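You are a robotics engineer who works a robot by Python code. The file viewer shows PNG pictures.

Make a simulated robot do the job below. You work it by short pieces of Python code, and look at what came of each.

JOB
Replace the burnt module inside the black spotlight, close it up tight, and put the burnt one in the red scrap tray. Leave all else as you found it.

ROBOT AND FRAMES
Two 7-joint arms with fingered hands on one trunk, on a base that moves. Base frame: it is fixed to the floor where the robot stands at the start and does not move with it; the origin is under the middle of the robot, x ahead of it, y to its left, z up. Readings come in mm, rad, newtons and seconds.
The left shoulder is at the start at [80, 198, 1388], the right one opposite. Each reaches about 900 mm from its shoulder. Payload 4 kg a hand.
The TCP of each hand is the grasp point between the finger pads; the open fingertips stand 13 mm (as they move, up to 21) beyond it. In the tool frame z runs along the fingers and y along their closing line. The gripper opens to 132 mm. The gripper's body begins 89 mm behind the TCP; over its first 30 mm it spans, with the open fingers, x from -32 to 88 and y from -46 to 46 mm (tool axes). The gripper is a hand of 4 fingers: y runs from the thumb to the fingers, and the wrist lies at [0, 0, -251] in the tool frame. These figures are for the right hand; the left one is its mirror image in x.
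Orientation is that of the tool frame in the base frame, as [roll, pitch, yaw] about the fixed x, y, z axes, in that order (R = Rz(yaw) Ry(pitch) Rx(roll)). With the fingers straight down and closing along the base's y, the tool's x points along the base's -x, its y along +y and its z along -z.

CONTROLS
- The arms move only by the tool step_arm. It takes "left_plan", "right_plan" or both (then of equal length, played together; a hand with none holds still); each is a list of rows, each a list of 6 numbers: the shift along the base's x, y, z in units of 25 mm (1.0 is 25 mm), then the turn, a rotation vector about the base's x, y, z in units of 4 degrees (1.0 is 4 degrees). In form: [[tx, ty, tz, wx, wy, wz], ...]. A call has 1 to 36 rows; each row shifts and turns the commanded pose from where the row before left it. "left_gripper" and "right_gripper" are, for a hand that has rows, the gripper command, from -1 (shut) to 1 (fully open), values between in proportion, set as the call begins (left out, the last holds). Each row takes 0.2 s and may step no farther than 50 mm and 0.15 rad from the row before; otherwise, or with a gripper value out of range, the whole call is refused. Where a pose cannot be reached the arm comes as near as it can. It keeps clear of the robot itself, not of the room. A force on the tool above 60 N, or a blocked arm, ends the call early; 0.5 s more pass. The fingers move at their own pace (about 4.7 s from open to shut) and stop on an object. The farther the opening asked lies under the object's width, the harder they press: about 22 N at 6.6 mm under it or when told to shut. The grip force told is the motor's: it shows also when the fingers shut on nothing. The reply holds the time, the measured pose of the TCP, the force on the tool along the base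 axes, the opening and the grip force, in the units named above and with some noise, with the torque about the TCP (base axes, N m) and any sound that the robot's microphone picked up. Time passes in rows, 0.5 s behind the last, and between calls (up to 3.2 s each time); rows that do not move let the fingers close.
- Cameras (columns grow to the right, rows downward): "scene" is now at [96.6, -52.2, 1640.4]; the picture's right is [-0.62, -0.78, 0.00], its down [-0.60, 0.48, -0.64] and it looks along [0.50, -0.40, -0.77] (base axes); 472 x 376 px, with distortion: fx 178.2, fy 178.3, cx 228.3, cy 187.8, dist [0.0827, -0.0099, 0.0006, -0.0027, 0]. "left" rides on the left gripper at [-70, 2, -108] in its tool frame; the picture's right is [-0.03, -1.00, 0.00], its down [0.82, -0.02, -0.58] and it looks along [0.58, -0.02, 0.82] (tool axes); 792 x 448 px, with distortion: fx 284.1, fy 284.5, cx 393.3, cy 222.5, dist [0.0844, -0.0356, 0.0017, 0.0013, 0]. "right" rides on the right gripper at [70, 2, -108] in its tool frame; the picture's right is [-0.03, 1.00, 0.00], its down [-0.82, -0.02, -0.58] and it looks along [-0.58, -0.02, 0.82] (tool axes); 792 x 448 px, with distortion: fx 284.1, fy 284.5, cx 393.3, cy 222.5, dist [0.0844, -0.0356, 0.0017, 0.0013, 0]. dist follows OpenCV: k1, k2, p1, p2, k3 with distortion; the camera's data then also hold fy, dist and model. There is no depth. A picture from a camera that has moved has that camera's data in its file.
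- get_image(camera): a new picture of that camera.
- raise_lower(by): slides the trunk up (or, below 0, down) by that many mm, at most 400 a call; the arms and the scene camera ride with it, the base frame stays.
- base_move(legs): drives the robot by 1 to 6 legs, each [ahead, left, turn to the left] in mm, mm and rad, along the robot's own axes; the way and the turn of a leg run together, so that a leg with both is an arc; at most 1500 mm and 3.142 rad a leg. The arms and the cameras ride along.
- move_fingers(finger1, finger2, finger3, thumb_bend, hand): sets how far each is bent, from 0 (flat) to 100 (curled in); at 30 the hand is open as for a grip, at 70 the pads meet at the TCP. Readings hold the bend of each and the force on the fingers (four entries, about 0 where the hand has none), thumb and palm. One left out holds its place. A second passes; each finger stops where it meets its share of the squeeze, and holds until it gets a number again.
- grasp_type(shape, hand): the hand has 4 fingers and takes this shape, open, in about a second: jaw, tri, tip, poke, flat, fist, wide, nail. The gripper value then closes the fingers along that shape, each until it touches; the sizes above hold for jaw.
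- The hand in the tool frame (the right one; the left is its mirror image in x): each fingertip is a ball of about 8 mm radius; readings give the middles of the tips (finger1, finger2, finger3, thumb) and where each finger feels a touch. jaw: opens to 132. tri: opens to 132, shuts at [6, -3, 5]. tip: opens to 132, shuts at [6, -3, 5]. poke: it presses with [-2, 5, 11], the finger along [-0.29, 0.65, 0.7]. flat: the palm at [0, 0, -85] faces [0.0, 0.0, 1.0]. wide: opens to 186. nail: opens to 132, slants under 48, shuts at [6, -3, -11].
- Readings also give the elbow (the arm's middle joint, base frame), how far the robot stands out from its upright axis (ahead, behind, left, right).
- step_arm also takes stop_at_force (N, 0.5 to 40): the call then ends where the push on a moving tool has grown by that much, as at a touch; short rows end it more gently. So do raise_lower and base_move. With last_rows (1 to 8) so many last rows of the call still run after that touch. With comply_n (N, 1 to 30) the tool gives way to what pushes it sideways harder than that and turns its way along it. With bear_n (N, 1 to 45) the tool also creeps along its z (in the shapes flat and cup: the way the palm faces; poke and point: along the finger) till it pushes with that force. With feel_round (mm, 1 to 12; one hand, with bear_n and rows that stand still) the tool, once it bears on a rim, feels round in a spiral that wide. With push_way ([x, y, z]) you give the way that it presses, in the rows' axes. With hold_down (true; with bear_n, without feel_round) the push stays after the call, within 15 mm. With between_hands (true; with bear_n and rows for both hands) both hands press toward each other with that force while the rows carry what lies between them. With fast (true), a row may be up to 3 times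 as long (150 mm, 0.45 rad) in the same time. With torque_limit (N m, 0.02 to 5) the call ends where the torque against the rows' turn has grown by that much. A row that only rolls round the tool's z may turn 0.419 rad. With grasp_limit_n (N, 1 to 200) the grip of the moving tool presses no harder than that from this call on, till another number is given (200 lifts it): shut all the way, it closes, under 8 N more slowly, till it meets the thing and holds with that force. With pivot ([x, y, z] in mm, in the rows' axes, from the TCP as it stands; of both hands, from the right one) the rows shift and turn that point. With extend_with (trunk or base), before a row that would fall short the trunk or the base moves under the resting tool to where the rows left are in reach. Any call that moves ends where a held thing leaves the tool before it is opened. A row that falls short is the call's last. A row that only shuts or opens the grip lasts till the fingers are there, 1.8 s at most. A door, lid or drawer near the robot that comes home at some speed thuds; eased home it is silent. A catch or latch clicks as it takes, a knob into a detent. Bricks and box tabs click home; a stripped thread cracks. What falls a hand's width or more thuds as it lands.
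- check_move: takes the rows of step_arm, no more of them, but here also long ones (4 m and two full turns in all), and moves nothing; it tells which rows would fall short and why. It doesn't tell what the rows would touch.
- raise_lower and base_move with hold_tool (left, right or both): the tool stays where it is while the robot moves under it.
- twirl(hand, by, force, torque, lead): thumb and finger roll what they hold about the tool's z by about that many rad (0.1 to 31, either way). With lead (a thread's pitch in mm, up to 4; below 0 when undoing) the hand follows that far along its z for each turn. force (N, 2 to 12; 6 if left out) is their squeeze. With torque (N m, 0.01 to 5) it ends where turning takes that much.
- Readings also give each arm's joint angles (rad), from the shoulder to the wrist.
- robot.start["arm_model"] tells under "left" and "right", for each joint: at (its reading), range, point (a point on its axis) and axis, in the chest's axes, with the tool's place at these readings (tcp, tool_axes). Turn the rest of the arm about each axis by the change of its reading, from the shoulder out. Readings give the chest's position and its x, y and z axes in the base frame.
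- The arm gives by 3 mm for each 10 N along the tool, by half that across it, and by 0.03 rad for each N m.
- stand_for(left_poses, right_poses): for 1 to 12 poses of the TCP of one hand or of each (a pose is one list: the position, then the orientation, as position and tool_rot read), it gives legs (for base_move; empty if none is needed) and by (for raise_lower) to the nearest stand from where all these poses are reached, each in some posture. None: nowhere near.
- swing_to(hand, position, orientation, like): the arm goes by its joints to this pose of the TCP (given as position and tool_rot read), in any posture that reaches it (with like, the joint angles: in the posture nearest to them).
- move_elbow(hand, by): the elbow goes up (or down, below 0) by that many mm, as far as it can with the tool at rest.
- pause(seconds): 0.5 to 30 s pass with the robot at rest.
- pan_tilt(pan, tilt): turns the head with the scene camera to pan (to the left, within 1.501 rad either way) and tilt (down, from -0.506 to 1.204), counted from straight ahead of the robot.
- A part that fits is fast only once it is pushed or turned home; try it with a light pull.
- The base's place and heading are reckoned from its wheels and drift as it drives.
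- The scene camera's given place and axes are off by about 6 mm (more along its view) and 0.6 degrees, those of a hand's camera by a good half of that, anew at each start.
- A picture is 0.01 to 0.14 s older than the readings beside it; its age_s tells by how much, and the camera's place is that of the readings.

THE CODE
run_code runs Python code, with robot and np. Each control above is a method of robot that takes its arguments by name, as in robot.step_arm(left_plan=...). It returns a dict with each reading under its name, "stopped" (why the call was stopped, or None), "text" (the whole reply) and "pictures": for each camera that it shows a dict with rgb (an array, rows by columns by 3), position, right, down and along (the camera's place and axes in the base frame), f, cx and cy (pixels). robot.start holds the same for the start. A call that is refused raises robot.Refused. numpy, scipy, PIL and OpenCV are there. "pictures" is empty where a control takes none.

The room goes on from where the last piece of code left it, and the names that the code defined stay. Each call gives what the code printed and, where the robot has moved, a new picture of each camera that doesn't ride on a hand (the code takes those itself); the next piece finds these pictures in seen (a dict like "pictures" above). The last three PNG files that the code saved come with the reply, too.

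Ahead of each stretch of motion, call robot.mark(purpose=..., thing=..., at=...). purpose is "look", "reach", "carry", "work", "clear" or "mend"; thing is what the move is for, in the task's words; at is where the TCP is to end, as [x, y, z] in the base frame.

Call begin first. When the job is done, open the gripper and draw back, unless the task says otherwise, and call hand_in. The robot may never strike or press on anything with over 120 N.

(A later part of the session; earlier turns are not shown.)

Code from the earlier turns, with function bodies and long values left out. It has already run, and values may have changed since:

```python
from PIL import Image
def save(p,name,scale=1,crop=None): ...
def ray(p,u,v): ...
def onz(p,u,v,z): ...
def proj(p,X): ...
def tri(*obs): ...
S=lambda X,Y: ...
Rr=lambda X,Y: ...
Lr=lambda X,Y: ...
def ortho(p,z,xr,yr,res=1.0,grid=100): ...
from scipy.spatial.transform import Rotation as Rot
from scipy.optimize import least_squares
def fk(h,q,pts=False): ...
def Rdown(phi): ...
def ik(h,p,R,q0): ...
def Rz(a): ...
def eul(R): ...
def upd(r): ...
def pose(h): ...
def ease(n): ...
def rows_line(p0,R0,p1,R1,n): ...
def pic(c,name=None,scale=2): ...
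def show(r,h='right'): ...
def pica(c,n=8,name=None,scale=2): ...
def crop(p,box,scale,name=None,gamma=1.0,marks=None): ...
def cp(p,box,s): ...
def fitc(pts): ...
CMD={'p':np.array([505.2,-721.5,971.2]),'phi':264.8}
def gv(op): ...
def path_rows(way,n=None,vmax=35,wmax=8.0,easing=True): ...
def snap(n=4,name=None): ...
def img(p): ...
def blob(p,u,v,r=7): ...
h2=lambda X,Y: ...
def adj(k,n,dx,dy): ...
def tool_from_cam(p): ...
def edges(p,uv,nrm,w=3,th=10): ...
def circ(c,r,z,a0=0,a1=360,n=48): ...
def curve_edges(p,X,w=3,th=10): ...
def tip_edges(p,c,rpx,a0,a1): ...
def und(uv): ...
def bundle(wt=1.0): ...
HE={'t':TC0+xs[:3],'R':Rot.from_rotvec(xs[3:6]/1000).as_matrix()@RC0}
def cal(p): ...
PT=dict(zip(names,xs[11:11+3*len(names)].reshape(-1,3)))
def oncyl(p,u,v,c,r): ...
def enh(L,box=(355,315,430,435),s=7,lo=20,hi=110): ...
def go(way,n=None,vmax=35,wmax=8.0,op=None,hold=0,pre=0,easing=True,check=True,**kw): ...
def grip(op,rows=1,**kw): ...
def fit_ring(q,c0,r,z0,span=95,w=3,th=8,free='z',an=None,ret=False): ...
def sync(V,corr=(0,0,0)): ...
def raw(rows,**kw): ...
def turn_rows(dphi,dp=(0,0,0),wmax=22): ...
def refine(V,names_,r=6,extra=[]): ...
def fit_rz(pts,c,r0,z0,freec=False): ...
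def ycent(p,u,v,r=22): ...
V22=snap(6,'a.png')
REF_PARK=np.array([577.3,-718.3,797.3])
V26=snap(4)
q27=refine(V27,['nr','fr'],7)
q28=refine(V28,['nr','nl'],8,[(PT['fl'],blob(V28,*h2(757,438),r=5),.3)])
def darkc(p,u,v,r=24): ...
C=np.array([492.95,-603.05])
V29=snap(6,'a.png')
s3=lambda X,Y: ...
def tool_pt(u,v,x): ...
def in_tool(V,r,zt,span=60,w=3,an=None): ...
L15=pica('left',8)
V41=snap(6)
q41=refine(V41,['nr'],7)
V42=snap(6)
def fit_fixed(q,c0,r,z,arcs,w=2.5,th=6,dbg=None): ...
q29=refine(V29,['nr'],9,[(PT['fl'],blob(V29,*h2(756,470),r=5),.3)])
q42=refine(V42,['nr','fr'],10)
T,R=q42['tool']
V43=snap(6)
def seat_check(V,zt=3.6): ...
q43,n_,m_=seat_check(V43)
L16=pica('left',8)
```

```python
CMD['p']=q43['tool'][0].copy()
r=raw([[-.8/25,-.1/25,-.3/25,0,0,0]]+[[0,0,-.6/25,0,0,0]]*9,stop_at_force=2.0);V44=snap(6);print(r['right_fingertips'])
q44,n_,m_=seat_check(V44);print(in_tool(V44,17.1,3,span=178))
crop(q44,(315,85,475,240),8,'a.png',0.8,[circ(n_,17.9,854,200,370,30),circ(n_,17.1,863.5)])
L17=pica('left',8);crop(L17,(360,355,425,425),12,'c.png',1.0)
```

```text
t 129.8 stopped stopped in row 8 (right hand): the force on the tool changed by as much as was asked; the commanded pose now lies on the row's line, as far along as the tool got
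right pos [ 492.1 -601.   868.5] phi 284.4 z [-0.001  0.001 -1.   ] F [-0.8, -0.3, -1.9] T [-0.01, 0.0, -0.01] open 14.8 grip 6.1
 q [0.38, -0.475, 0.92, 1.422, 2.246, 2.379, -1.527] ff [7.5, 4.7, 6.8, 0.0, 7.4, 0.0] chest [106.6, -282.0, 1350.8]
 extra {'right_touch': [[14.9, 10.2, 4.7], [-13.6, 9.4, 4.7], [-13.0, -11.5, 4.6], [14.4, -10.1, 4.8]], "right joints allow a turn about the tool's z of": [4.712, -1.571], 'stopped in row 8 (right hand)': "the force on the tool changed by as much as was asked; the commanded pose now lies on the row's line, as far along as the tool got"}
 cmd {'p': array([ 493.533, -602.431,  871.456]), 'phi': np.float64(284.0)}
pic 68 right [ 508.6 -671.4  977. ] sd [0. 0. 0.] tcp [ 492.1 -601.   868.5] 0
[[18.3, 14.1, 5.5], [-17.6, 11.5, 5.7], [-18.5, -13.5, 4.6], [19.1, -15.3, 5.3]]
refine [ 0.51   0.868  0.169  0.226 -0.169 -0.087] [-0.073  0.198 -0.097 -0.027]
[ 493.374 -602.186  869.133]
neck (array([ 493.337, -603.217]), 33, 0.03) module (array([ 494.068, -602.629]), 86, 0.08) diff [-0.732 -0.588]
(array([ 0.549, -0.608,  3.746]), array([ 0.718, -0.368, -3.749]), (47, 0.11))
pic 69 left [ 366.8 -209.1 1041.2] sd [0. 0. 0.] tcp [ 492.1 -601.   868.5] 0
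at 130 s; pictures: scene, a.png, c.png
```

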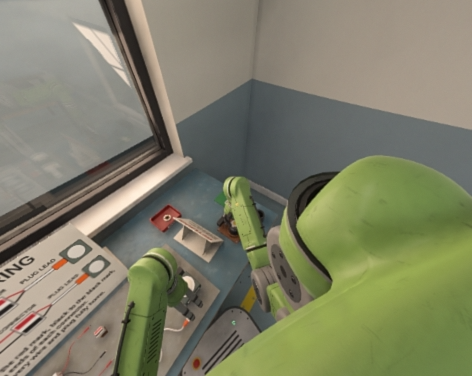

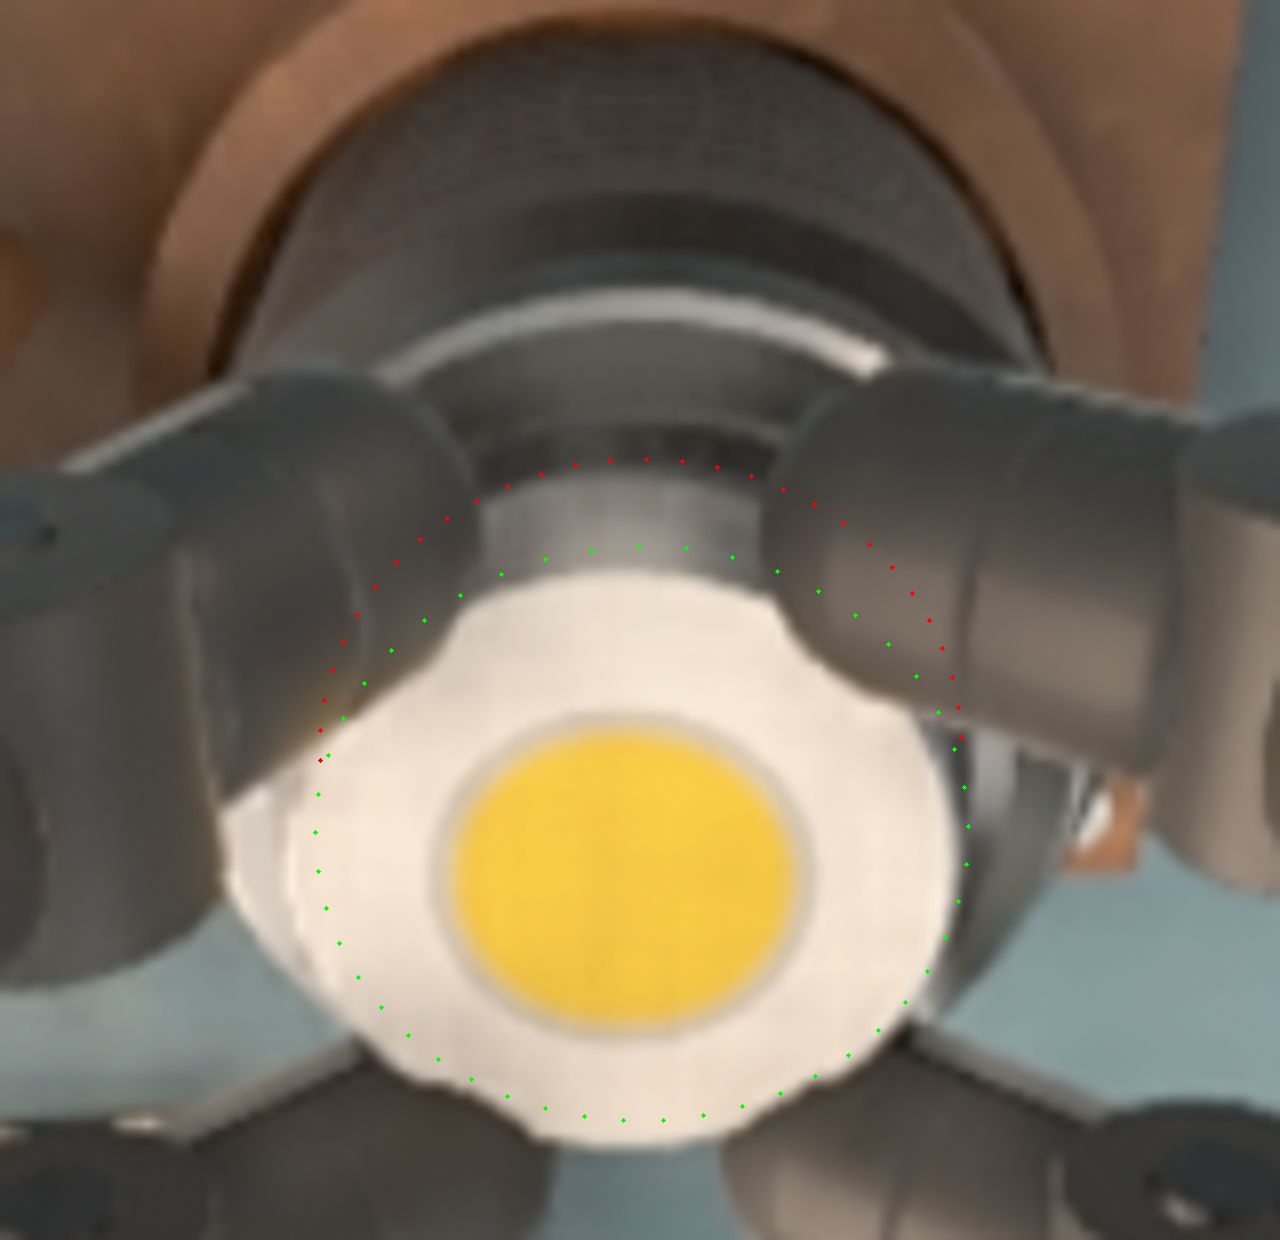

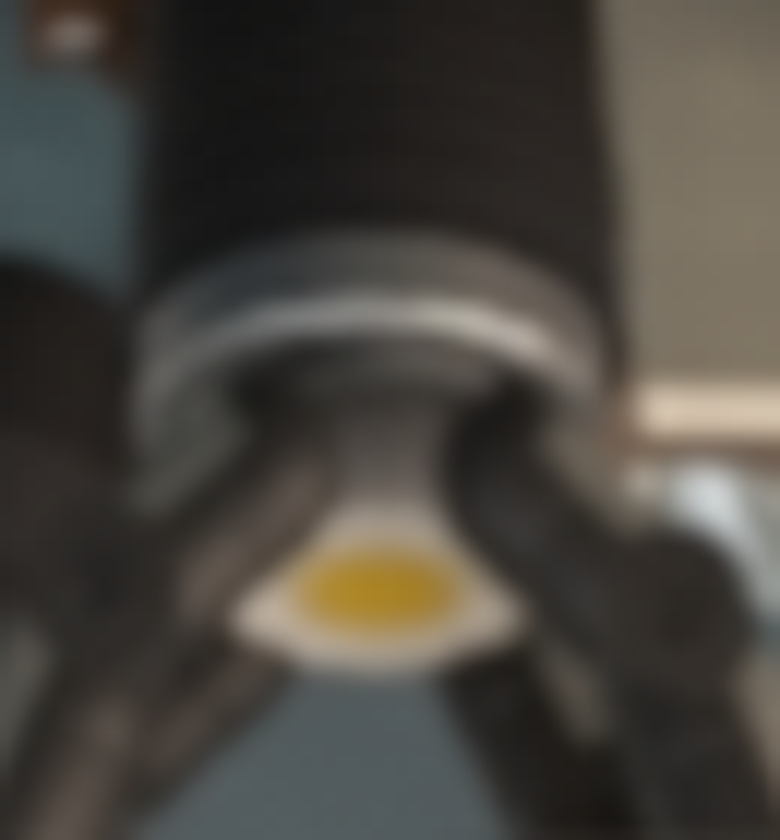

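```python
CMD['p']=q44['tool'][0].copy()
r=raw([[-.9/25,-.55/25,0,0,0,0]]+[[0]*6]*2);V45=snap(6)
q45,n_,m_=seat_check(V45)
if np.linalg.norm(n_-m_)<.5:
    r=raw([[0,0,-.6/25,0,0,0]]*7,stop_at_force=2.5);V46=snap(6);print(r['right_fingertips'])
    q46,n_,m_=seat_check(V46);print(in_tool(V46,17.1,3,span=178))
    crop(q46,(315,85,475,240),8,'a.png',0.8,[circ(n_,17.9,854,200,370,30),circ(n_,17.1,863.5)])
```

```text
t 130.9 stopped None
right pos [ 490.9 -602.2  867.4] phi 284.4 z [-0.001  0.001 -1.   ] F [0.2, -0.6, 1.6] T [-0.02, 0.07, -0.01] open 15.5 grip 6.0
 q [0.386, -0.478, 0.918, 1.422, 2.248, 2.377, -1.531] ff [8.5, 5.4, 7.0, 0.0, 7.6, 0.0] chest [106.4, -281.8, 1350.9]
 extra {'left_mean force': [0.19, -0.02, -0.1], 'right_mean force': [0.15, -0.04, 1.29], 'right_touch': [[15.0, 10.4, 5.6], [-14.3, 8.9, 6.3], [-12.9, -11.9, 3.8], [15.0, -11.0, 5.1]], "right joints allow a turn about the tool's z of": [4.712, -1.571]}
 cmd {'p': array([ 492.474, -602.736,  869.133]), 'phi': np.float64(284.0)}
pic 70 right [ 508.4 -671.1  975.7] sd [0. 0. 0.] tcp [ 490.9 -602.2  867.4] 0
refine [-0.464 -0.519  1.028 -0.239 -0.042  0.221] [ 0.547 -0.175 -0.409  0.261]
[ 492.177 -603.321  868.665]
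neck (array([ 493.458, -603.114]), 33, 0.03) module (array([ 492.987, -603.626]), 89, 0.09) diff [0.472 0.512]
at 131 s; pictures: scene
```

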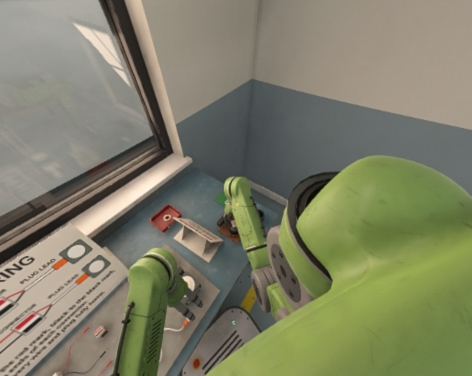

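```python
r=raw([[.3/25,.3/25,-.4/25,0,0,0]]+[[0]*6]*2);V46=snap(6)
q46,n_,m_=seat_check(V46);print(in_tool(V46,17.1,3,span=178))
robot.mark(purpose='clear',thing='new module',at=[493,-603,890])
r=grip(36);V47=snap(6);q47=refine(V47,['nr','fr'],10);print(q47['tool'][0])
n_=fit_fixed(q47,C,25.4,851,[(284-30,284+30)]);print(n_,fit_ring(q47,n_[0],17.1,863.5,span=178),fit_fixed(q47,n_[0],17.1,863.5,[(0,358)]))
crop(q46,(315,85,475,240),8,'a.png',0.8)
crop(q47,(315,85,475,240),8,'b.png',1.1)
L17=pica('left',8);crop(L17,(360,355,425,425),12,'c.png',1.0)
```

```text
t 132.0 stopped None
right pos [ 490.9 -602.1  867.6] phi 284.4 z [-0.001  0.001 -1.   ] F [0.0, 0.6, -0.2] T [-0.01, -0.04, 0.02] open 15.5 grip 6.4
 q [0.386, -0.478, 0.92, 1.424, 2.248, 2.379, -1.531] ff [7.6, 4.5, 6.8, 0.0, 7.3, 0.1] chest [106.5, -281.9, 1350.9]
 extra {'left_mean force': [0.03, 0.23, -0.04], 'right_mean force': [-0.02, 0.23, -0.13], 'right_touch': [[14.6, 10.1, 5.7], [-13.9, 9.1, 3.2], [-12.9, -11.3, 4.2], [15.2, -11.0, 5.5]], "right joints allow a turn about the tool's z of": [4.712, -1.571]}
 cmd {'p': array([ 492.774, -602.436,  868.733]), 'phi': np.float64(284.0)}
pic 71 right [ 508.4 -671.   975.8] sd [0. 0. 0.] tcp [ 490.9 -602.1  867.6] 0
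refine [-0.45  -0.483  0.987 -0.228 -0.033  0.171] [ 0.526 -0.142 -0.392  0.226]
[ 492.192 -603.171  868.733]
neck (array([ 493.507, -603.145]), 32, 0.02) module (array([ 492.925, -603.532]), 89, 0.09) diff [0.582 0.388]
(array([ 0.54 , -0.638,  3.588]), array([ 0.741, -0.355, -3.591]), (48, 0.09))
t 133.3 stopped None
right pos [ 491.1 -601.8  867.1] phi 284.4 z [-0.001  0.001 -1.   ] F [-0.3, 0.2, -0.6] T [0.01, 0.01, 0.0] open 37.7 grip 0.1
 q [0.384, -0.478, 0.918, 1.424, 2.248, 2.377, -1.527] ff [0.0, 0.0, 0.0, 0.0, 0.0, 0.0] chest [106.6, -282.0, 1350.9]
 extra {'left_mean force': [-0.12, 0.07, 0.18], 'right_mean force': [0.07, -0.03, 0.47], "right joints allow a turn about the tool's z of": [4.712, -1.571]}
pic 72 right [ 508.6 -670.7  975.4] sd [0. 0. 0.] tcp [ 491.1 -601.8  867.1] 0
refine [-0.53  -0.593  1.079 -0.266 -0.031  0.247] [ 0.582 -0.2   -0.424  0.282]
[ 492.312 -602.966  868.435]
(array([ 493.425, -603.146]), 33, 0.03) (array([ 493.429, -602.063,  863.136]), 58, 0.06) (array([ 493.499, -602.25 ]), 176, 0.09)
pic 73 left [ 366.7 -209.1 1041.2] sd [0. 0. 0.] tcp [ 491.1 -601.8  867.1] 0
at 133 s; pictures: scene, a.png, b.png, c.png
```

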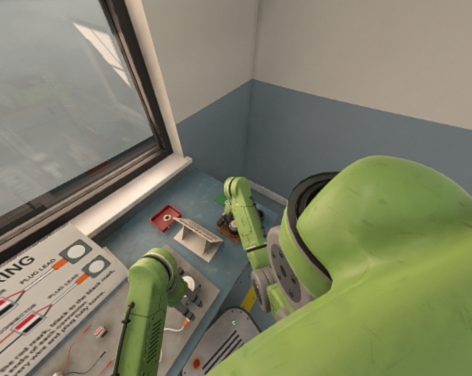

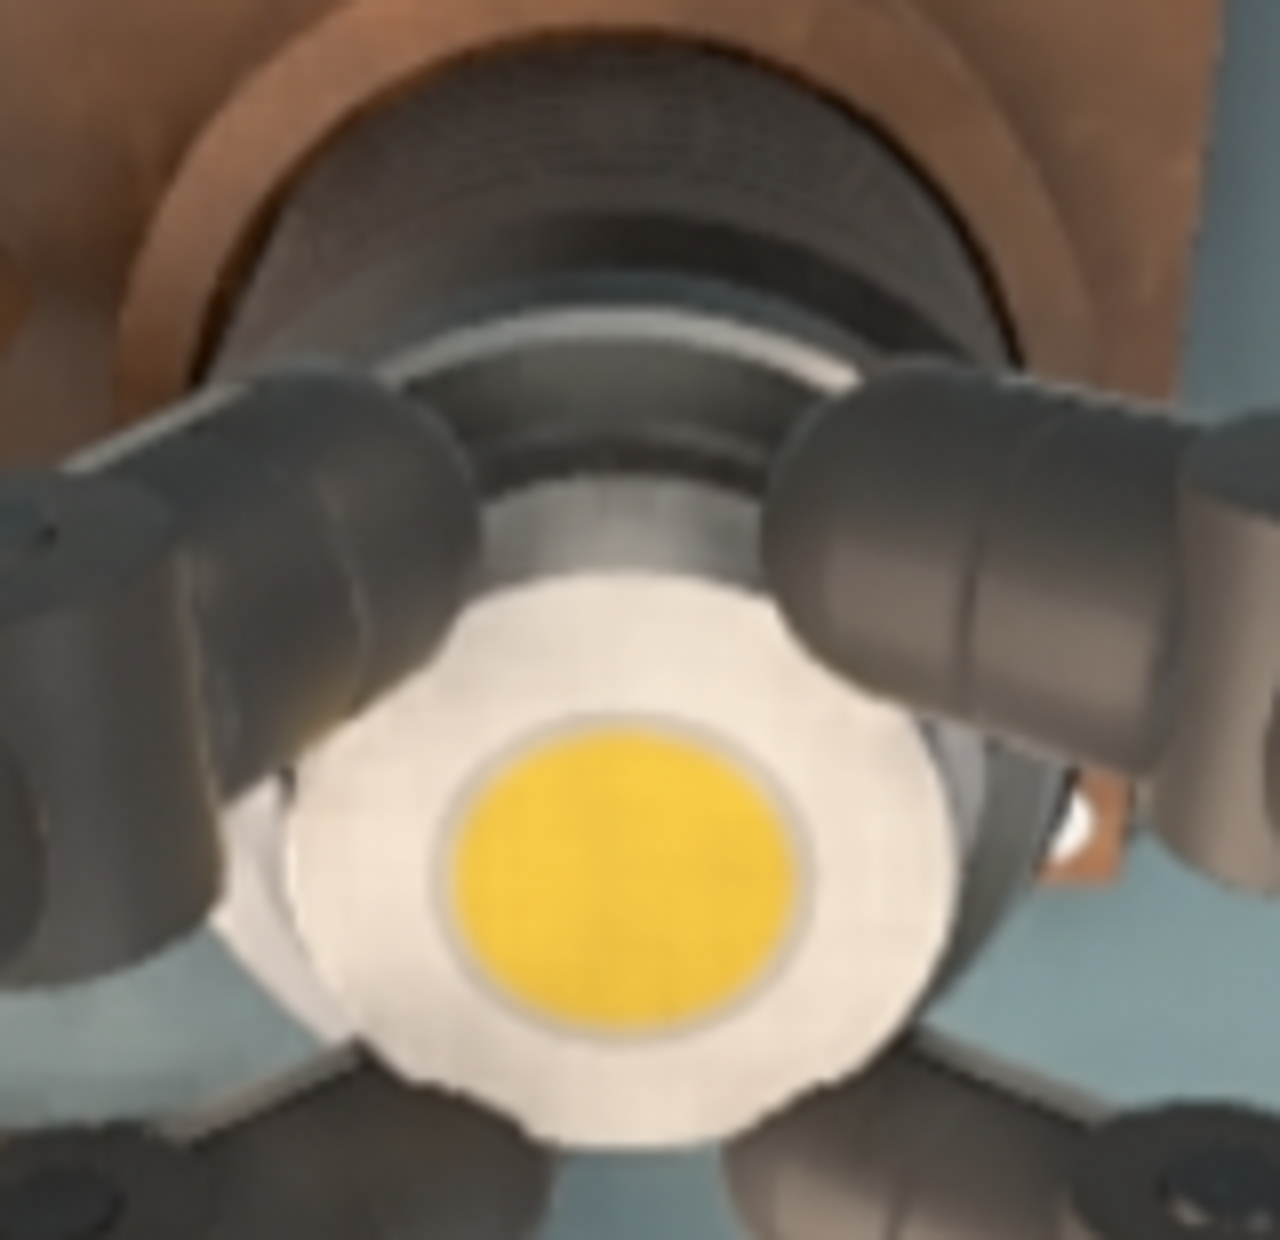

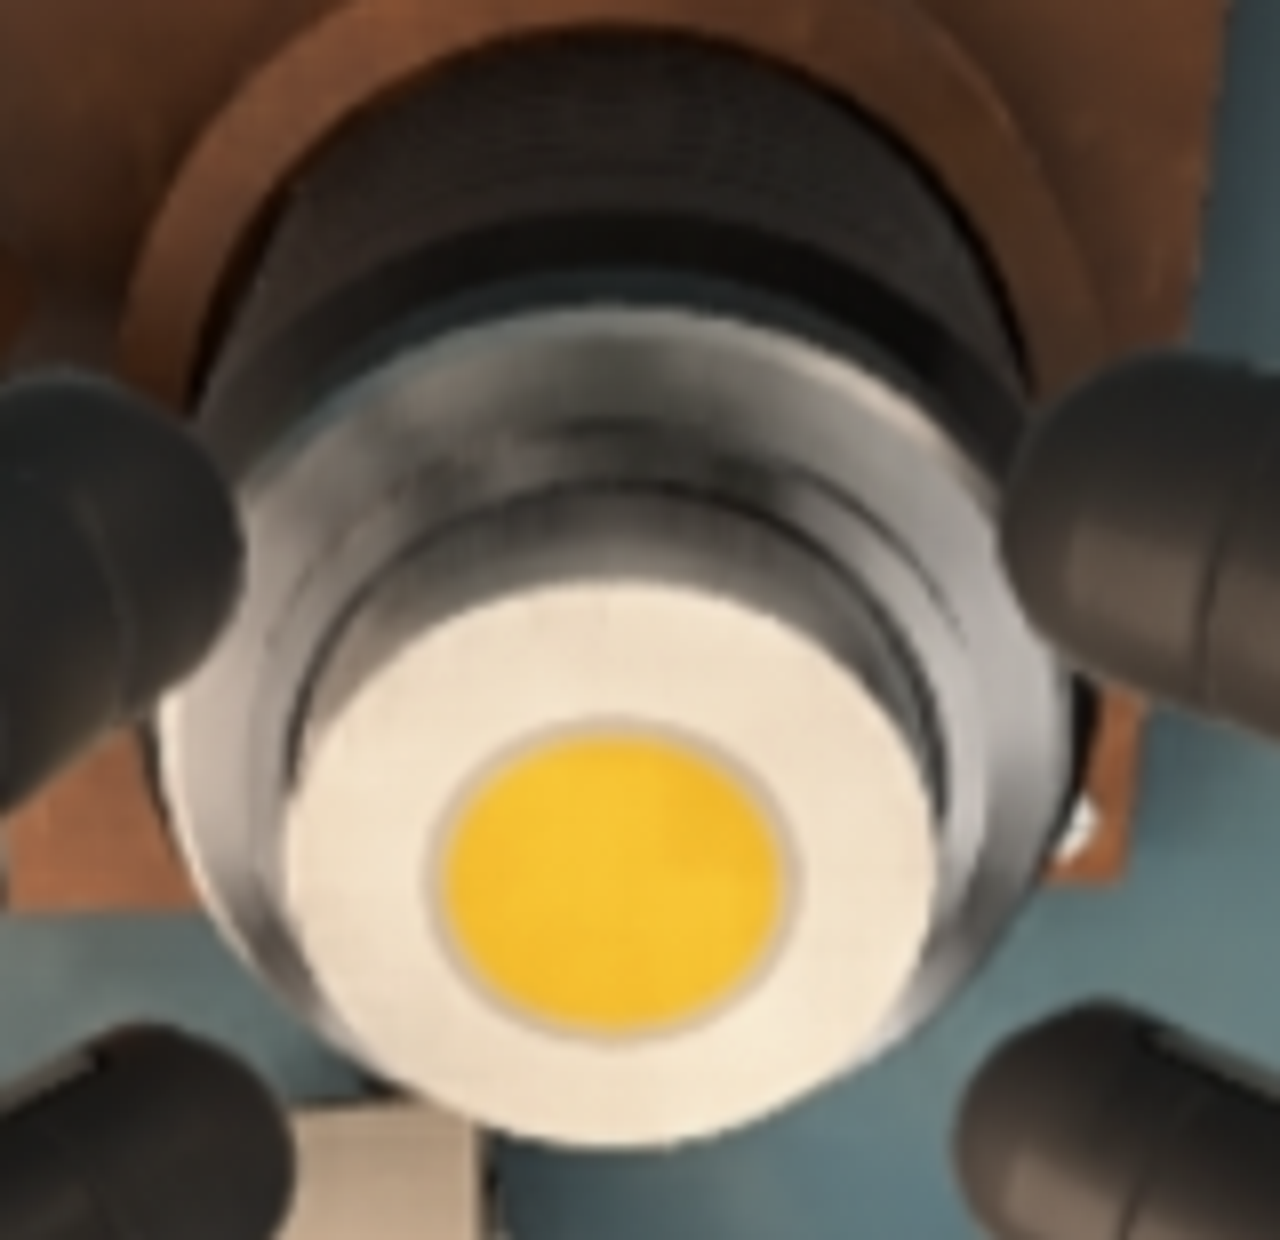

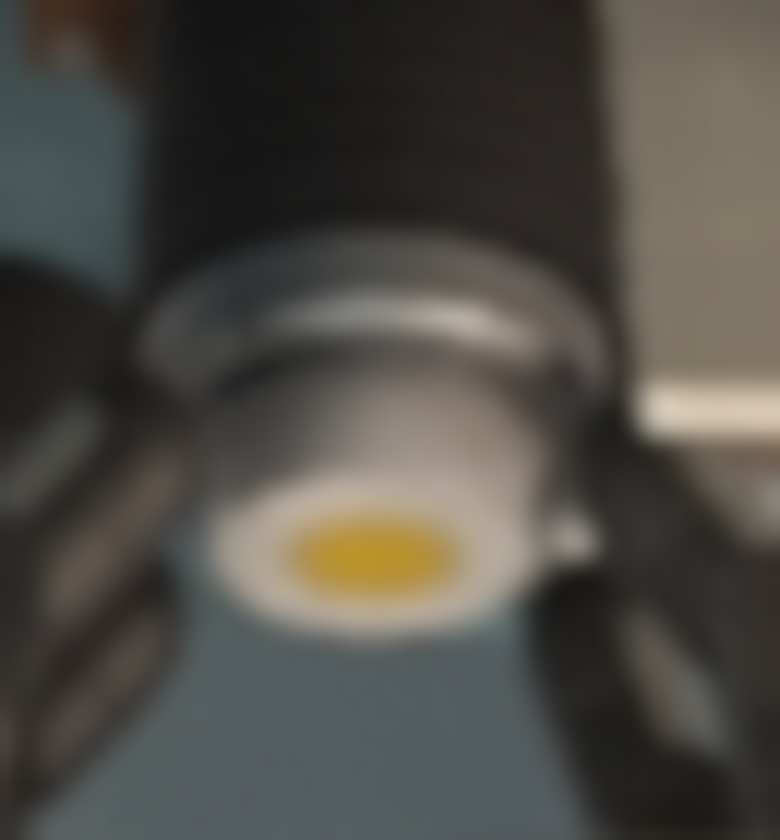

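```python
CMD['p']=q47['tool'][0].copy();CMD['phi']=284.4
q=cal(V26);print(fit_ring(q,REF_PARK[:2],24.2,806,span=100,w=3),fit_ring(q27,REF_PARK[:2],24.2,806,span=90,w=3))
robot.mark(purpose='reach',thing='reflector of the black spotlight',at=[577.5,-717.5,799])
r=go([(492.3,-603,886,284),(505,-625,894,282),(520,-648,888,279)],vmax=18,op=53);V48=snap(6,'a.png')
r=go([(560,-700,862,273),(577.5,-717.5,828,270)],vmax=24);V49=snap(6,'b.png')
print(in_tool(V49,24.2,22,span=100,w=4),cal(V49)['tool'][0])
```

```text
(array([ 577.161, -718.323,  806.192]), 37, 0.15) (array([ 576.228, -715.425,  805.97 ]), 60, 0.05)
rows 6
t 135.0 stopped None
right pos [ 519.7 -646.8  888. ] phi 278.6 z [-0.003  0.007 -1.   ] F [0.7, 0.5, 0.0] T [0.01, 0.03, 0.0] open 53.3 grip 0.0
 q [0.469, -0.321, 0.946, 1.271, 2.204, 2.442, -1.557] ff [0.1, 0.0, 0.0, 0.0, 0.0, 0.1] chest [106.8, -282.2, 1350.9]
 extra {"right joints allow a turn about the tool's z of": [4.887, -1.571]}
 meas-cmd [-0.3  1.2  0. ] -0.42
pic 74 right [ 530.5 -718.3  996. ] sd [0. 0. 0.] tcp [ 519.7 -646.8  888. ] 0
rows 6
t 136.7 stopped None
right pos [ 577.1 -716.2  826.1] phi 269.6 z [-0.005  0.005 -1.   ] F [0.5, -0.5, -0.2] T [0.01, 0.01, 0.01] open 53.4 grip 0.1
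 q [0.548, 0.099, 0.585, 1.011, 2.429, 2.098, -1.257] ff [0.0, 0.0, 0.1, 0.0, 0.0, 0.0] chest [107.9, -281.9, 1350.6]
 extra {"right joints allow a turn about the tool's z of": [4.189, -1.745]}
 meas-cmd [-0.4  1.3 -1.9] -0.36
pic 75 right [ 576.4 -788.6  935. ] sd [0. 0. 0.] tcp [ 577.1 -716.2  826.1] 0
(array([-0.425,  0.616, 21.233]), array([ -0.631,   0.596, -21.228]), (60, 0.08)) [ 578.679 -718.064  827.25 ]
at 137 s; pictures: scene, a.png, b.png
```

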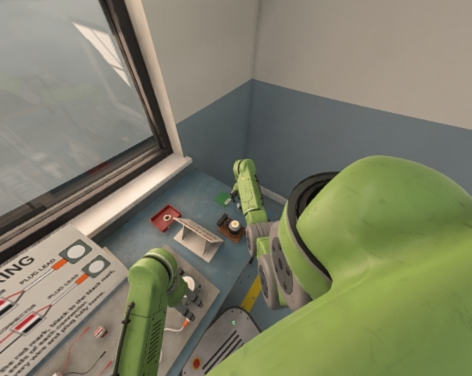

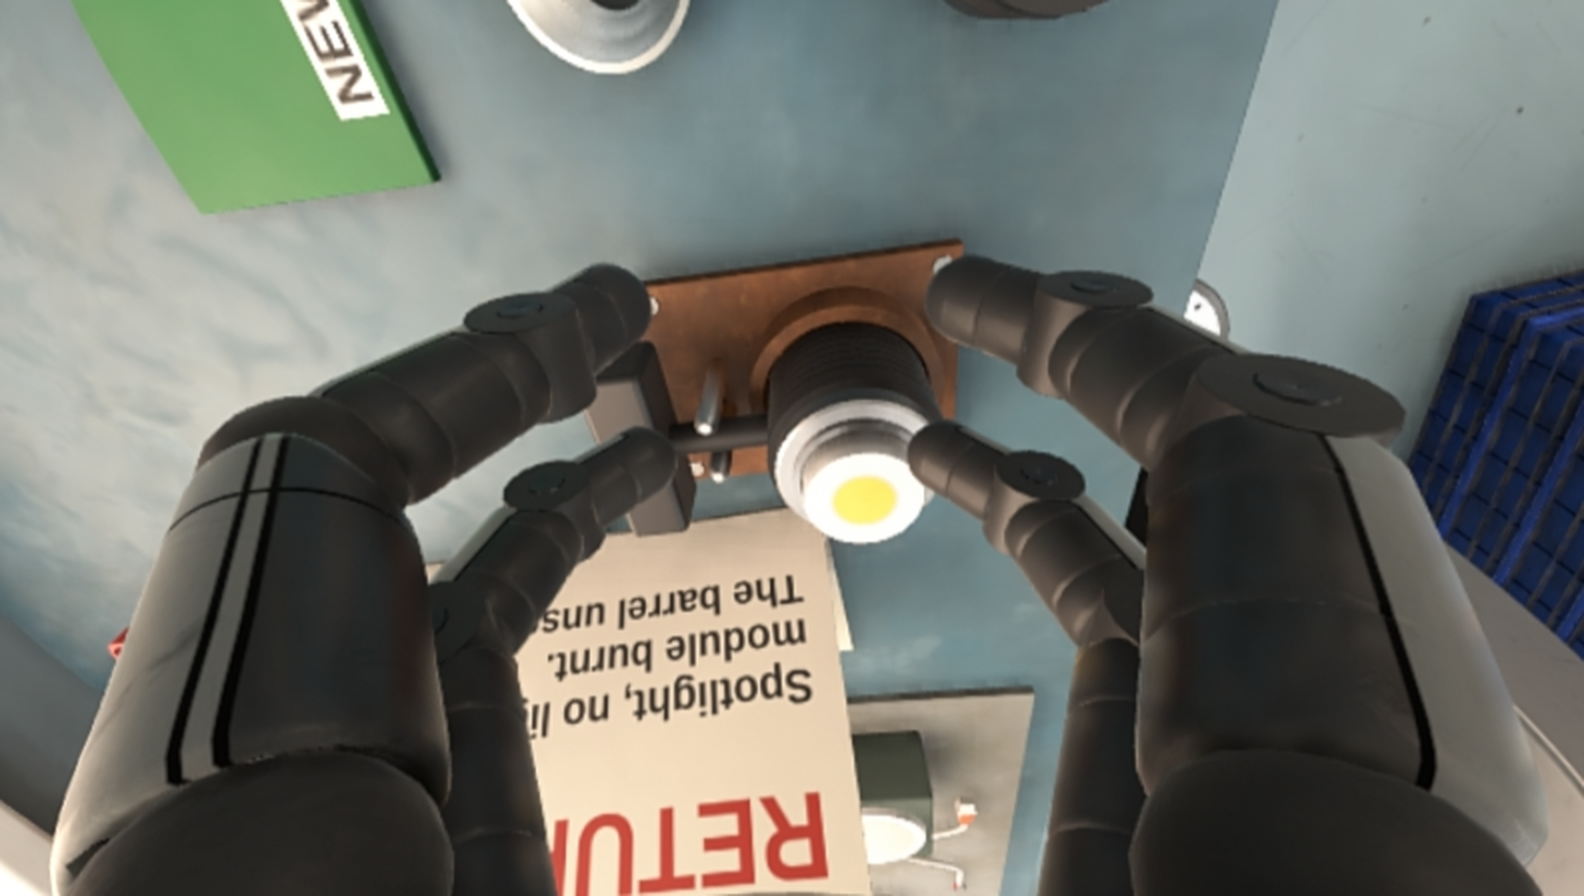

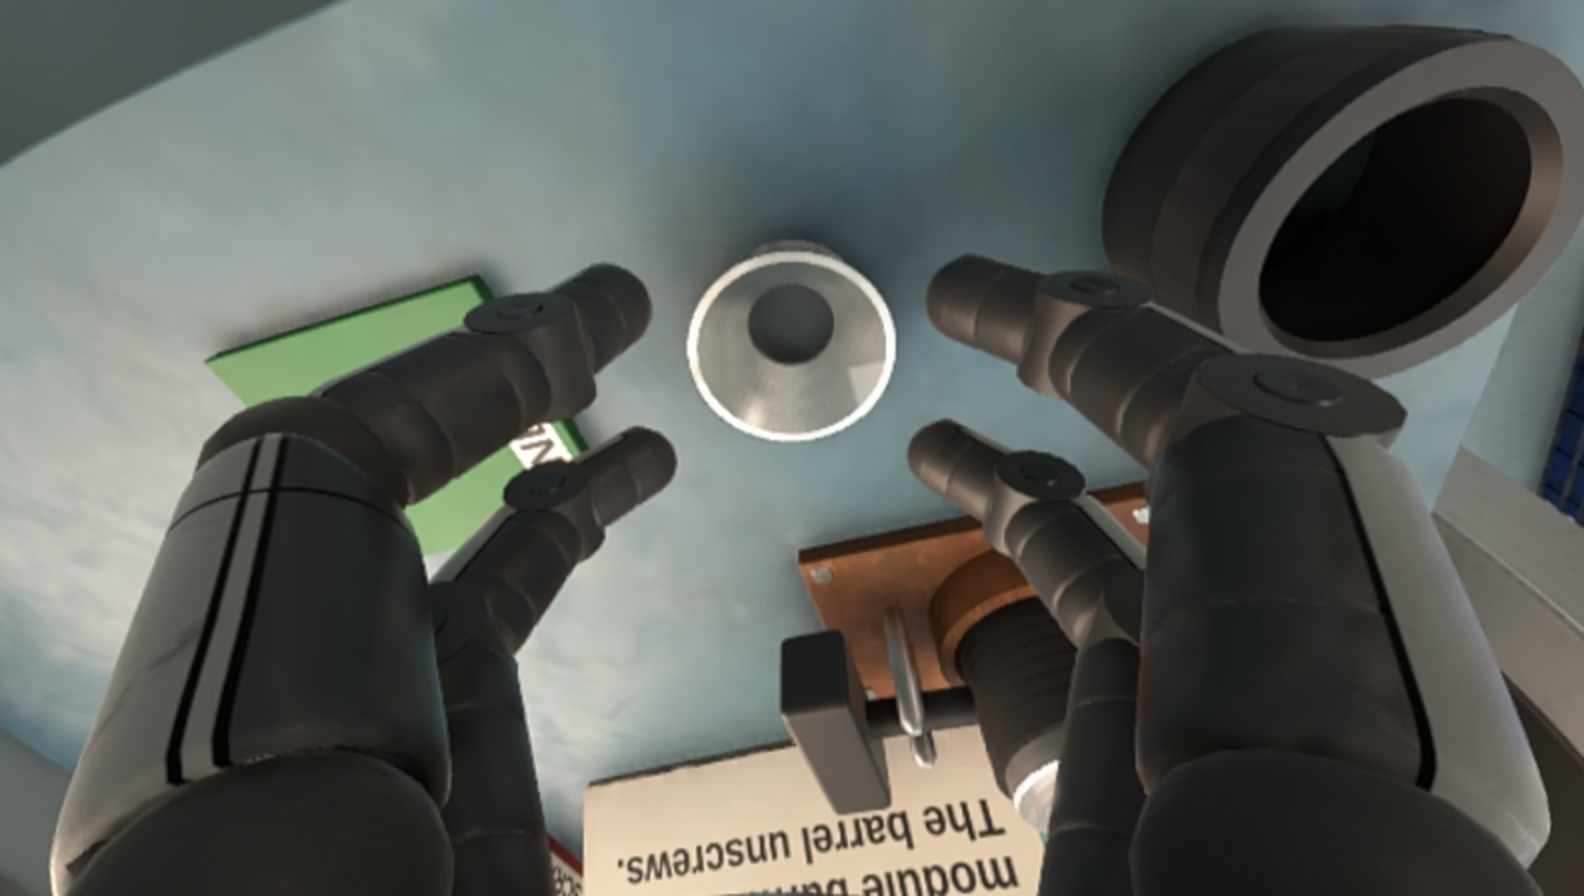

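```python
sync(V49);CMD['phi']=269.6
r=go([(CMD['p'][0]-.6,CMD['p'][1]+.6,CMD['p'][2]-21.2-6.3,269.6)],vmax=8);V50=snap(4);it=in_tool(V50,24.2,-6.3,span=100,w=3);print(it)
d=np.clip(it[1][:2],-1.5,1.5)*(np.linalg.norm(it[1][:2])>.6)
r=raw([[d[0]/25,d[1]/25,0,0,0,0]]+[[0]*6]*8,right_gripper=-1,grasp_limit_n=6);V51=snap(4,'a.png');print(in_tool(V51,24.2,-8,span=100,w=3))
if 20<r['right_opening']<34 and min(np.array(r['right_finger forces'])[[0,1,2,4]])>2:
    robot.mark(purpose='carry',thing='reflector of the black spotlight',at=[493.5,-602.3,875])
    x,y,z=CMD['p']
    r=go([(x,y,z+25,270),(560,-698,872,275),(510,-628,899,282),(493.5,-602.3,892,284)],vmax=22);V52=snap(6,'a.png');print(in_tool(V52,24.2,-8,span=100,w=3))
    q52=refine(V52,['nr','fr'],10);print(q52['tool'][0]);crop(q52,(315,85,475,270),7,'b.png',1.0)
    L18=pica('left',8);crop(L18,(355,355,430,435),12,'c.png',1.0)
```

```text
rows 5
t 138.0 stopped None
right pos [ 575.3 -715.   800.3] phi 269.6 z [-0.005  0.005 -1.   ] F [0.6, -0.8, -0.2] T [-0.04, -0.01, 0.03] open 53.4 grip 0.0
 q [0.546, 0.119, 0.518, 0.991, 2.484, 1.998, -1.201] ff [0.0, 0.0, 0.0, 0.0, 0.0, 0.1] chest [107.9, -281.9, 1350.6]
 extra {"right joints allow a turn about the tool's z of": [4.189, -1.92]}
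 meas-cmd [-2.779  2.464  0.55 ] 0.04
pic 76 right [ 573.2 -786.1  908.2] sd [0. 0. 0.] tcp [ 575.3 -715.   800.3] 0
(array([  8.256,   0.315, -12.892]), array([-0.362, -8.348, 12.832]), (32, 0.17))
t 140.1 stopped None
right pos [ 575.8 -716.1  798.9] phi 269.6 z [-0.003  0.003 -1.   ] F [0.0, -0.4, -0.2] T [0.04, 0.0, 0.01] open 25.0 grip 5.8
 q [0.55, 0.124, 0.513, 0.988, 2.487, 1.991, -1.199] ff [4.7, 5.3, 5.9, 0.1, 4.8, 0.0] chest [107.9, -281.9, 1350.6]
 extra {'left_mean force': [-0.04, 0.09, 0.16], 'right_mean force': [0.27, 0.11, 0.0], 'right_touch': [[13.7, 14.6, 3.0], [-14.1, 17.6, 3.0], [-15.8, -17.1, 2.8], [13.9, -13.6, 2.9]], "right joints allow a turn about the tool's z of": [4.189, -1.92]}
 cmd {'p': array([ 577.717, -718.964,  799.75 ]), 'phi': np.float64(269.6)}
pic 77 right [ 575.3 -786.9  908.3] sd [0. 0. 0.] tcp [ 575.8 -716.1  798.9] 0
(array([-0.541,  0.524, -7.669]), array([-0.503,  0.495,  7.674]), (57, 0.12))
rows 12
t 143.1 stopped None
right pos [ 494.3 -600.4  892.1] phi 284.0 z [-0.003  0.004 -1.   ] F [-0.2, 0.0, -0.4] T [-0.04, 0.04, -0.03] open 24.9 grip 5.5
 q [0.377, -0.501, 1.005, 1.414, 2.169, 2.485, -1.595] ff [4.5, 5.3, 5.4, 0.0, 4.8, 0.0] chest [106.1, -282.1, 1350.5]
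 extra {'right_touch': [[13.9, 13.8, 2.8], [-15.5, 17.2, 2.6], [-16.9, -17.5, 2.9], [14.0, -14.0, 3.3]], "right joints allow a turn about the tool's z of": [4.887, -1.571]}
 meas-cmd [0.8 1.9 0.1] 0.03
pic 78 right [ 510.3 -670.1 1000.5] sd [0. 0. 0.] tcp [ 494.3 -600.4  892.1] 0
(array([-0.442,  0.618, -7.424]), array([-0.685,  0.241,  7.428]), (60, 0.12))
refine [-0.469  0.46   0.524  0.099  0.146 -0.298] [ 0.328  0.275 -0.221 -0.062]
[ 494.384 -601.028  893.114]
pic 79 left [ 366.7 -209.2 1041.2] sd [0. 0. 0.] tcp [ 494.3 -600.4  892.1] 0
at 143 s; pictures: scene, a.png, b.png, c.png
```

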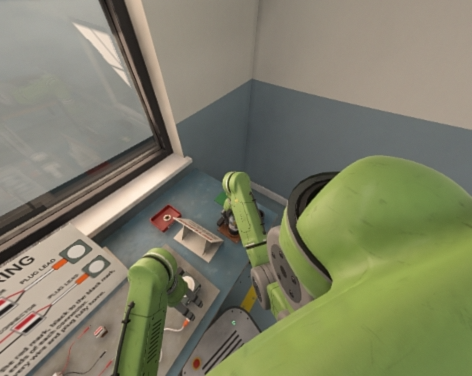

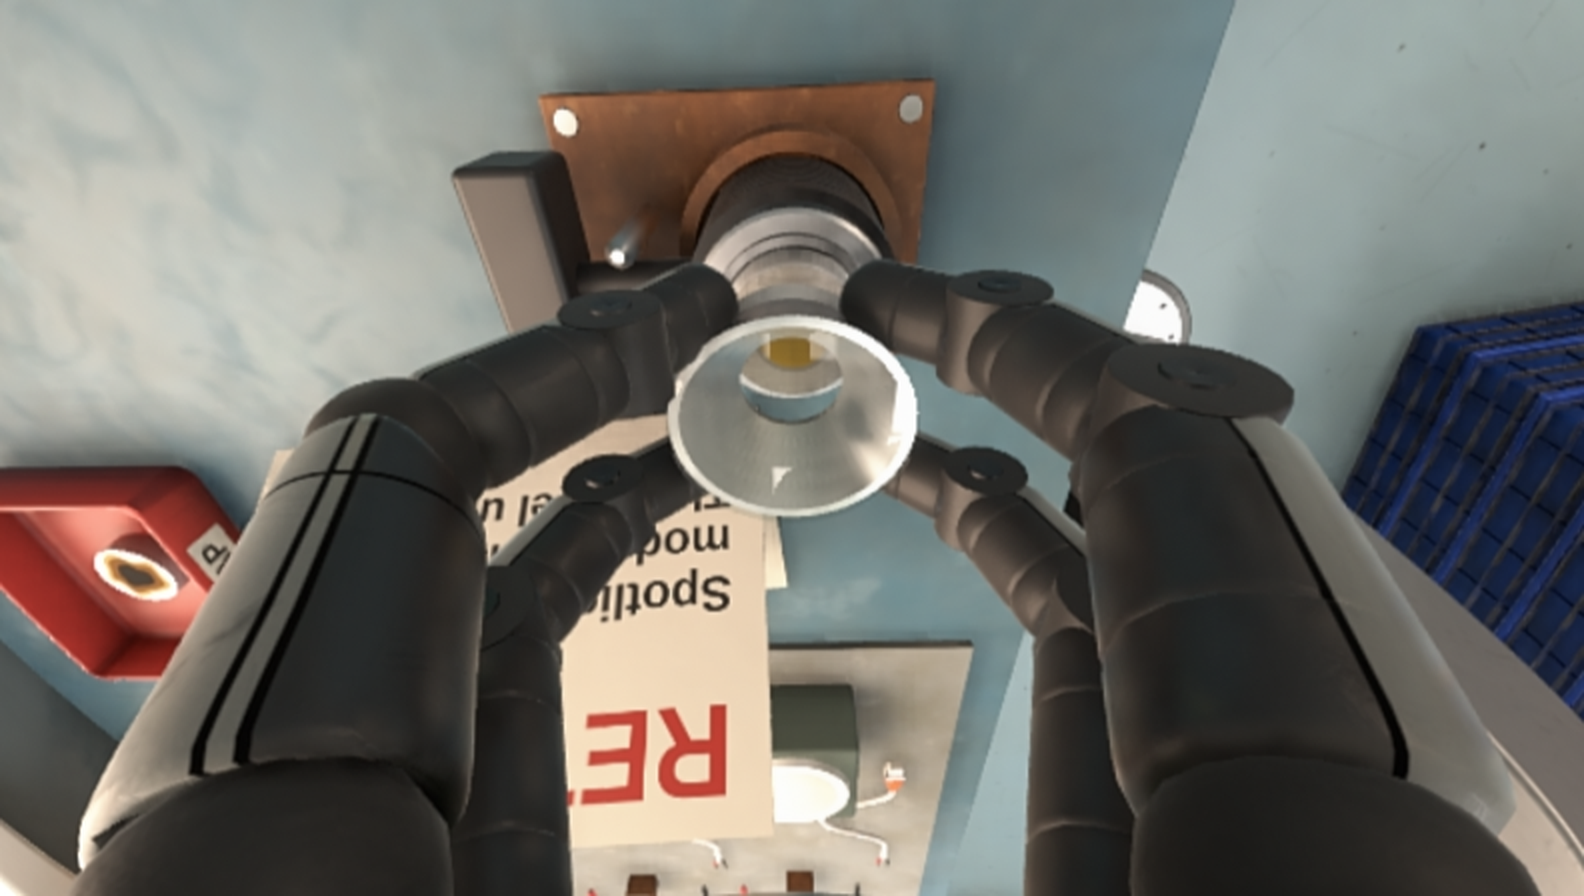

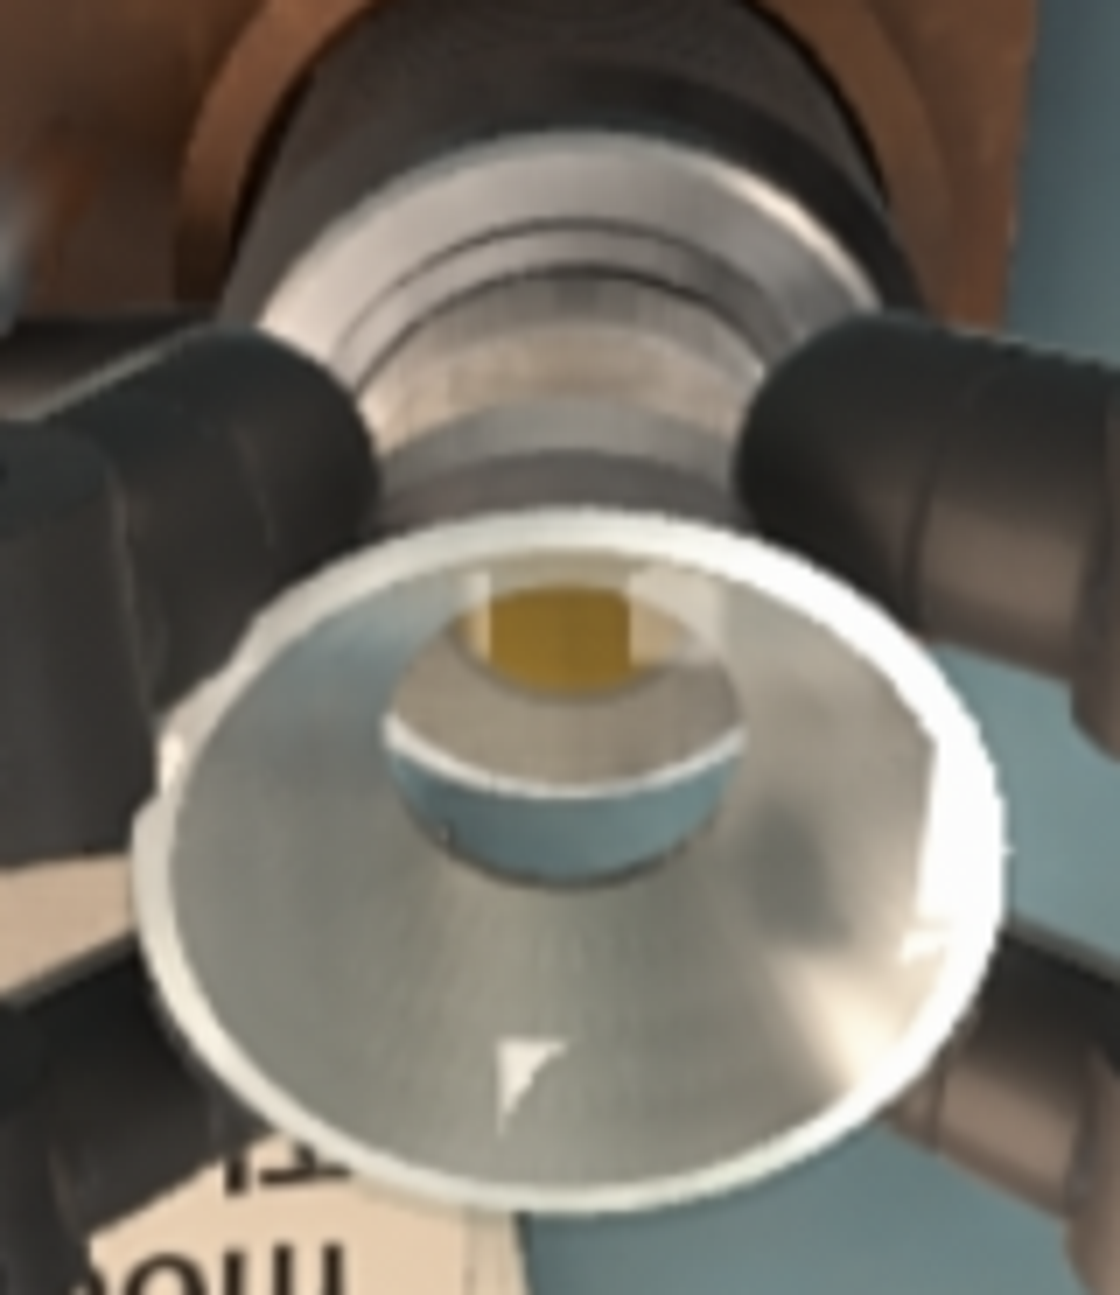

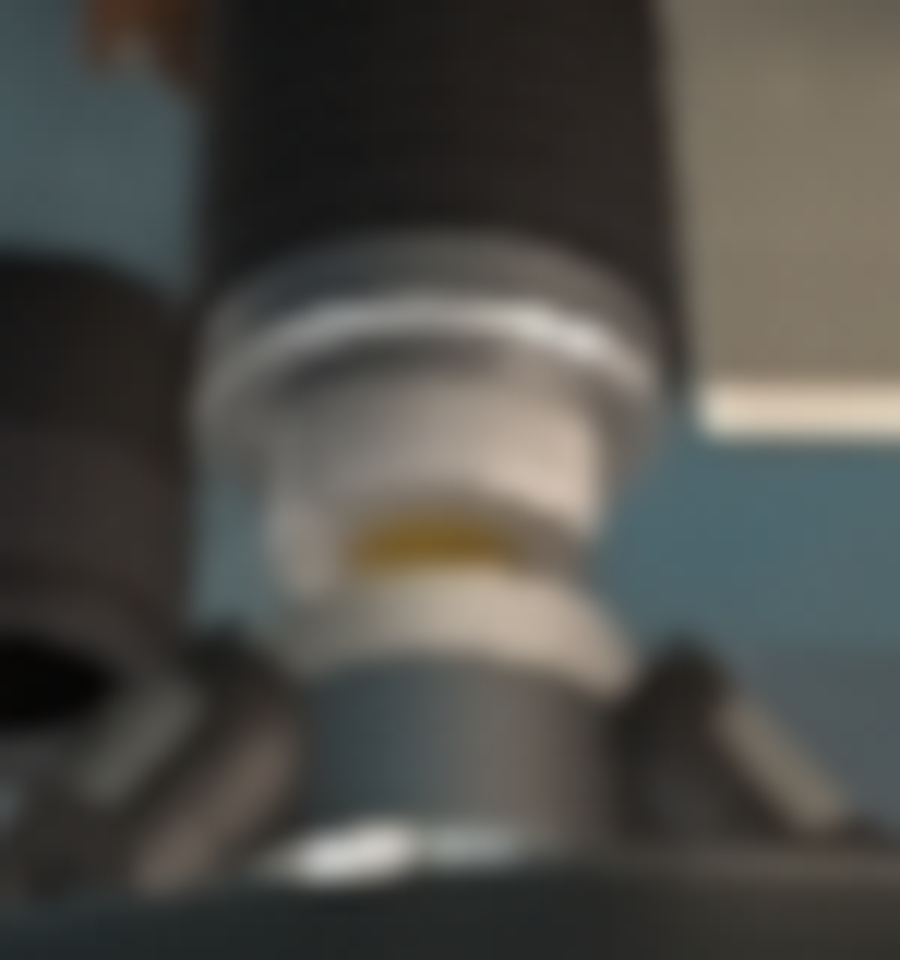

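```python
def toolcam(V):
    q=dict(V);q['position']=HE['t'];q['right'],q['down'],q['along']=HE['R'].T;return q
def ring_pts(x,r,dz,a0,a1,n):
    Rr_=Rot.from_rotvec([x[3],x[4],0]).as_matrix();t=np.radians(np.linspace(a0,a1,n))
    return x[:3]+np.c_[r*np.cos(t),r*np.sin(t),np.full(n,dz)]@Rr_.T
def fit_pose(V,x0,rings,ws=(3,2,1.5,1.2),th=6,free=()):
    q=toolcam(V);x=np.array(x0,float);rings=[list(r) for r in rings]
    for w in ws:
        Es=[]
        for r_,dz,arcs in rings:
            E=[curve_edges(q,ring_pts(x,r_,dz,a0,a1,int((a1-a0)/4)+2),w,th) for a0,a1 in arcs];E=[k for k in E if len(k)]
            Es.append(und(np.vstack(E))@HE['R'].T if E else np.zeros((0,3)))
        def f(y):
            rr=[list(r) for r in rings]
            for (i,j),v in zip(free,y[5:]): rr[i][j]=v
            n=Rot.from_rotvec([y[3],y[4],0]).as_matrix()[:,2];o=HE['t'];out=[]
            for (r_,dz,_),W in zip(rr,Es):
                c=y[:3]+dz*n;Q=o+W*(((c-o)@n)/(W@n))[:,None];out.append(np.linalg.norm(Q-c,axis=1)-r_)
            return np.concatenate(out)
        s=least_squares(f,np.r_[x,[rings[i][j] for i,j in free]],loss='cauchy',f_scale=.15,x_scale=np.r_[1,1,1,.03,.03,np.ones(len(free))]);x=s.x[:5]
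        for (i,j),v in zip(free,s.x[5:]): rings[i][j]=v
    n=Rot.from_rotvec([x[3],x[4],0]).as_matrix()[:,2]
    print('pose',x[:3],'tilt deg',np.degrees(x[3:]),'axis',n,'n',[len(E) for E in Es],'res',np.median(np.abs(s.fun)).round(3),[round(rings[i][j],2) for i,j in free])
    return x,n,rings
RR=[(24.2,0,[(0,356)]),(22.1,0,[(0,356)]),(11,17,[(0,356)])]
x,n,rg=fit_pose(V22,[0,0,-6.3,0,0],RR,ws=(2,2,1.5,1.2),free=[(1,0),(2,0),(2,1)])
x,n,rg=fit_pose(V49,[-.4,.6,21.2,0,0],rg,ws=(2,2,1.5,1.2),free=[(1,0),(2,0),(2,1)])
RR=rg
x0_,_,_=fit_pose(V50,[0,0,-6.3,0,0],RR,ws=(2,2,1.5,1.2))
x1_,_,_=fit_pose(V51,[-.5,.5,-7.7,0,0],RR,ws=(2,2,1.5,1.2))
x2_,n2_,_=fit_pose(V52,[-1.2,.6,-8.2,0,0.1],RR,ws=(2,2,1.5,1.2))
Image.fromarray(np.hstack([crop(toolcam(V),(325,130,465,270),5,None,1.0,[ring_pts(x,r_,dz,0,352,45) for r_,dz,_ in RR]+[ring_pts(x,20,25,-40,40,11)]) for V,x in ((V50,x0_),(V51,x1_),(V52,x2_))])).save('a.png')
```

```text
pose [-0.018 -0.346 -6.168] tilt deg [-0.043 -0.074] axis [-0.001  0.001  1.   ] n [89, 91, 88] res 0.096 [np.float64(21.91), np.float64(11.1), np.float64(16.6)]
pose [-0.35   0.648 21.28 ] tilt deg [0.195 0.336] axis [ 0.006 -0.003  1.   ] n [91, 91, 91] res 0.061 [np.float64(21.98), np.float64(11.07), np.float64(17.12)]
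pose [ 1.506  0.237 -8.092] tilt deg [2.078 4.383] axis [ 0.076 -0.036  0.996] n [29, 33, 41] res 0.146 []
pose [-2.064  0.673 -6.887] tilt deg [0.495 2.739] axis [ 0.048 -0.009  0.999] n [84, 91, 91] res 0.067 []
pose [-2.15   0.513 -6.76 ] tilt deg [0.231 3.086] axis [ 0.054 -0.004  0.999] n [88, 82, 82] res 0.078 []
at 143 s; pictures: none, as the robot has not moved
```

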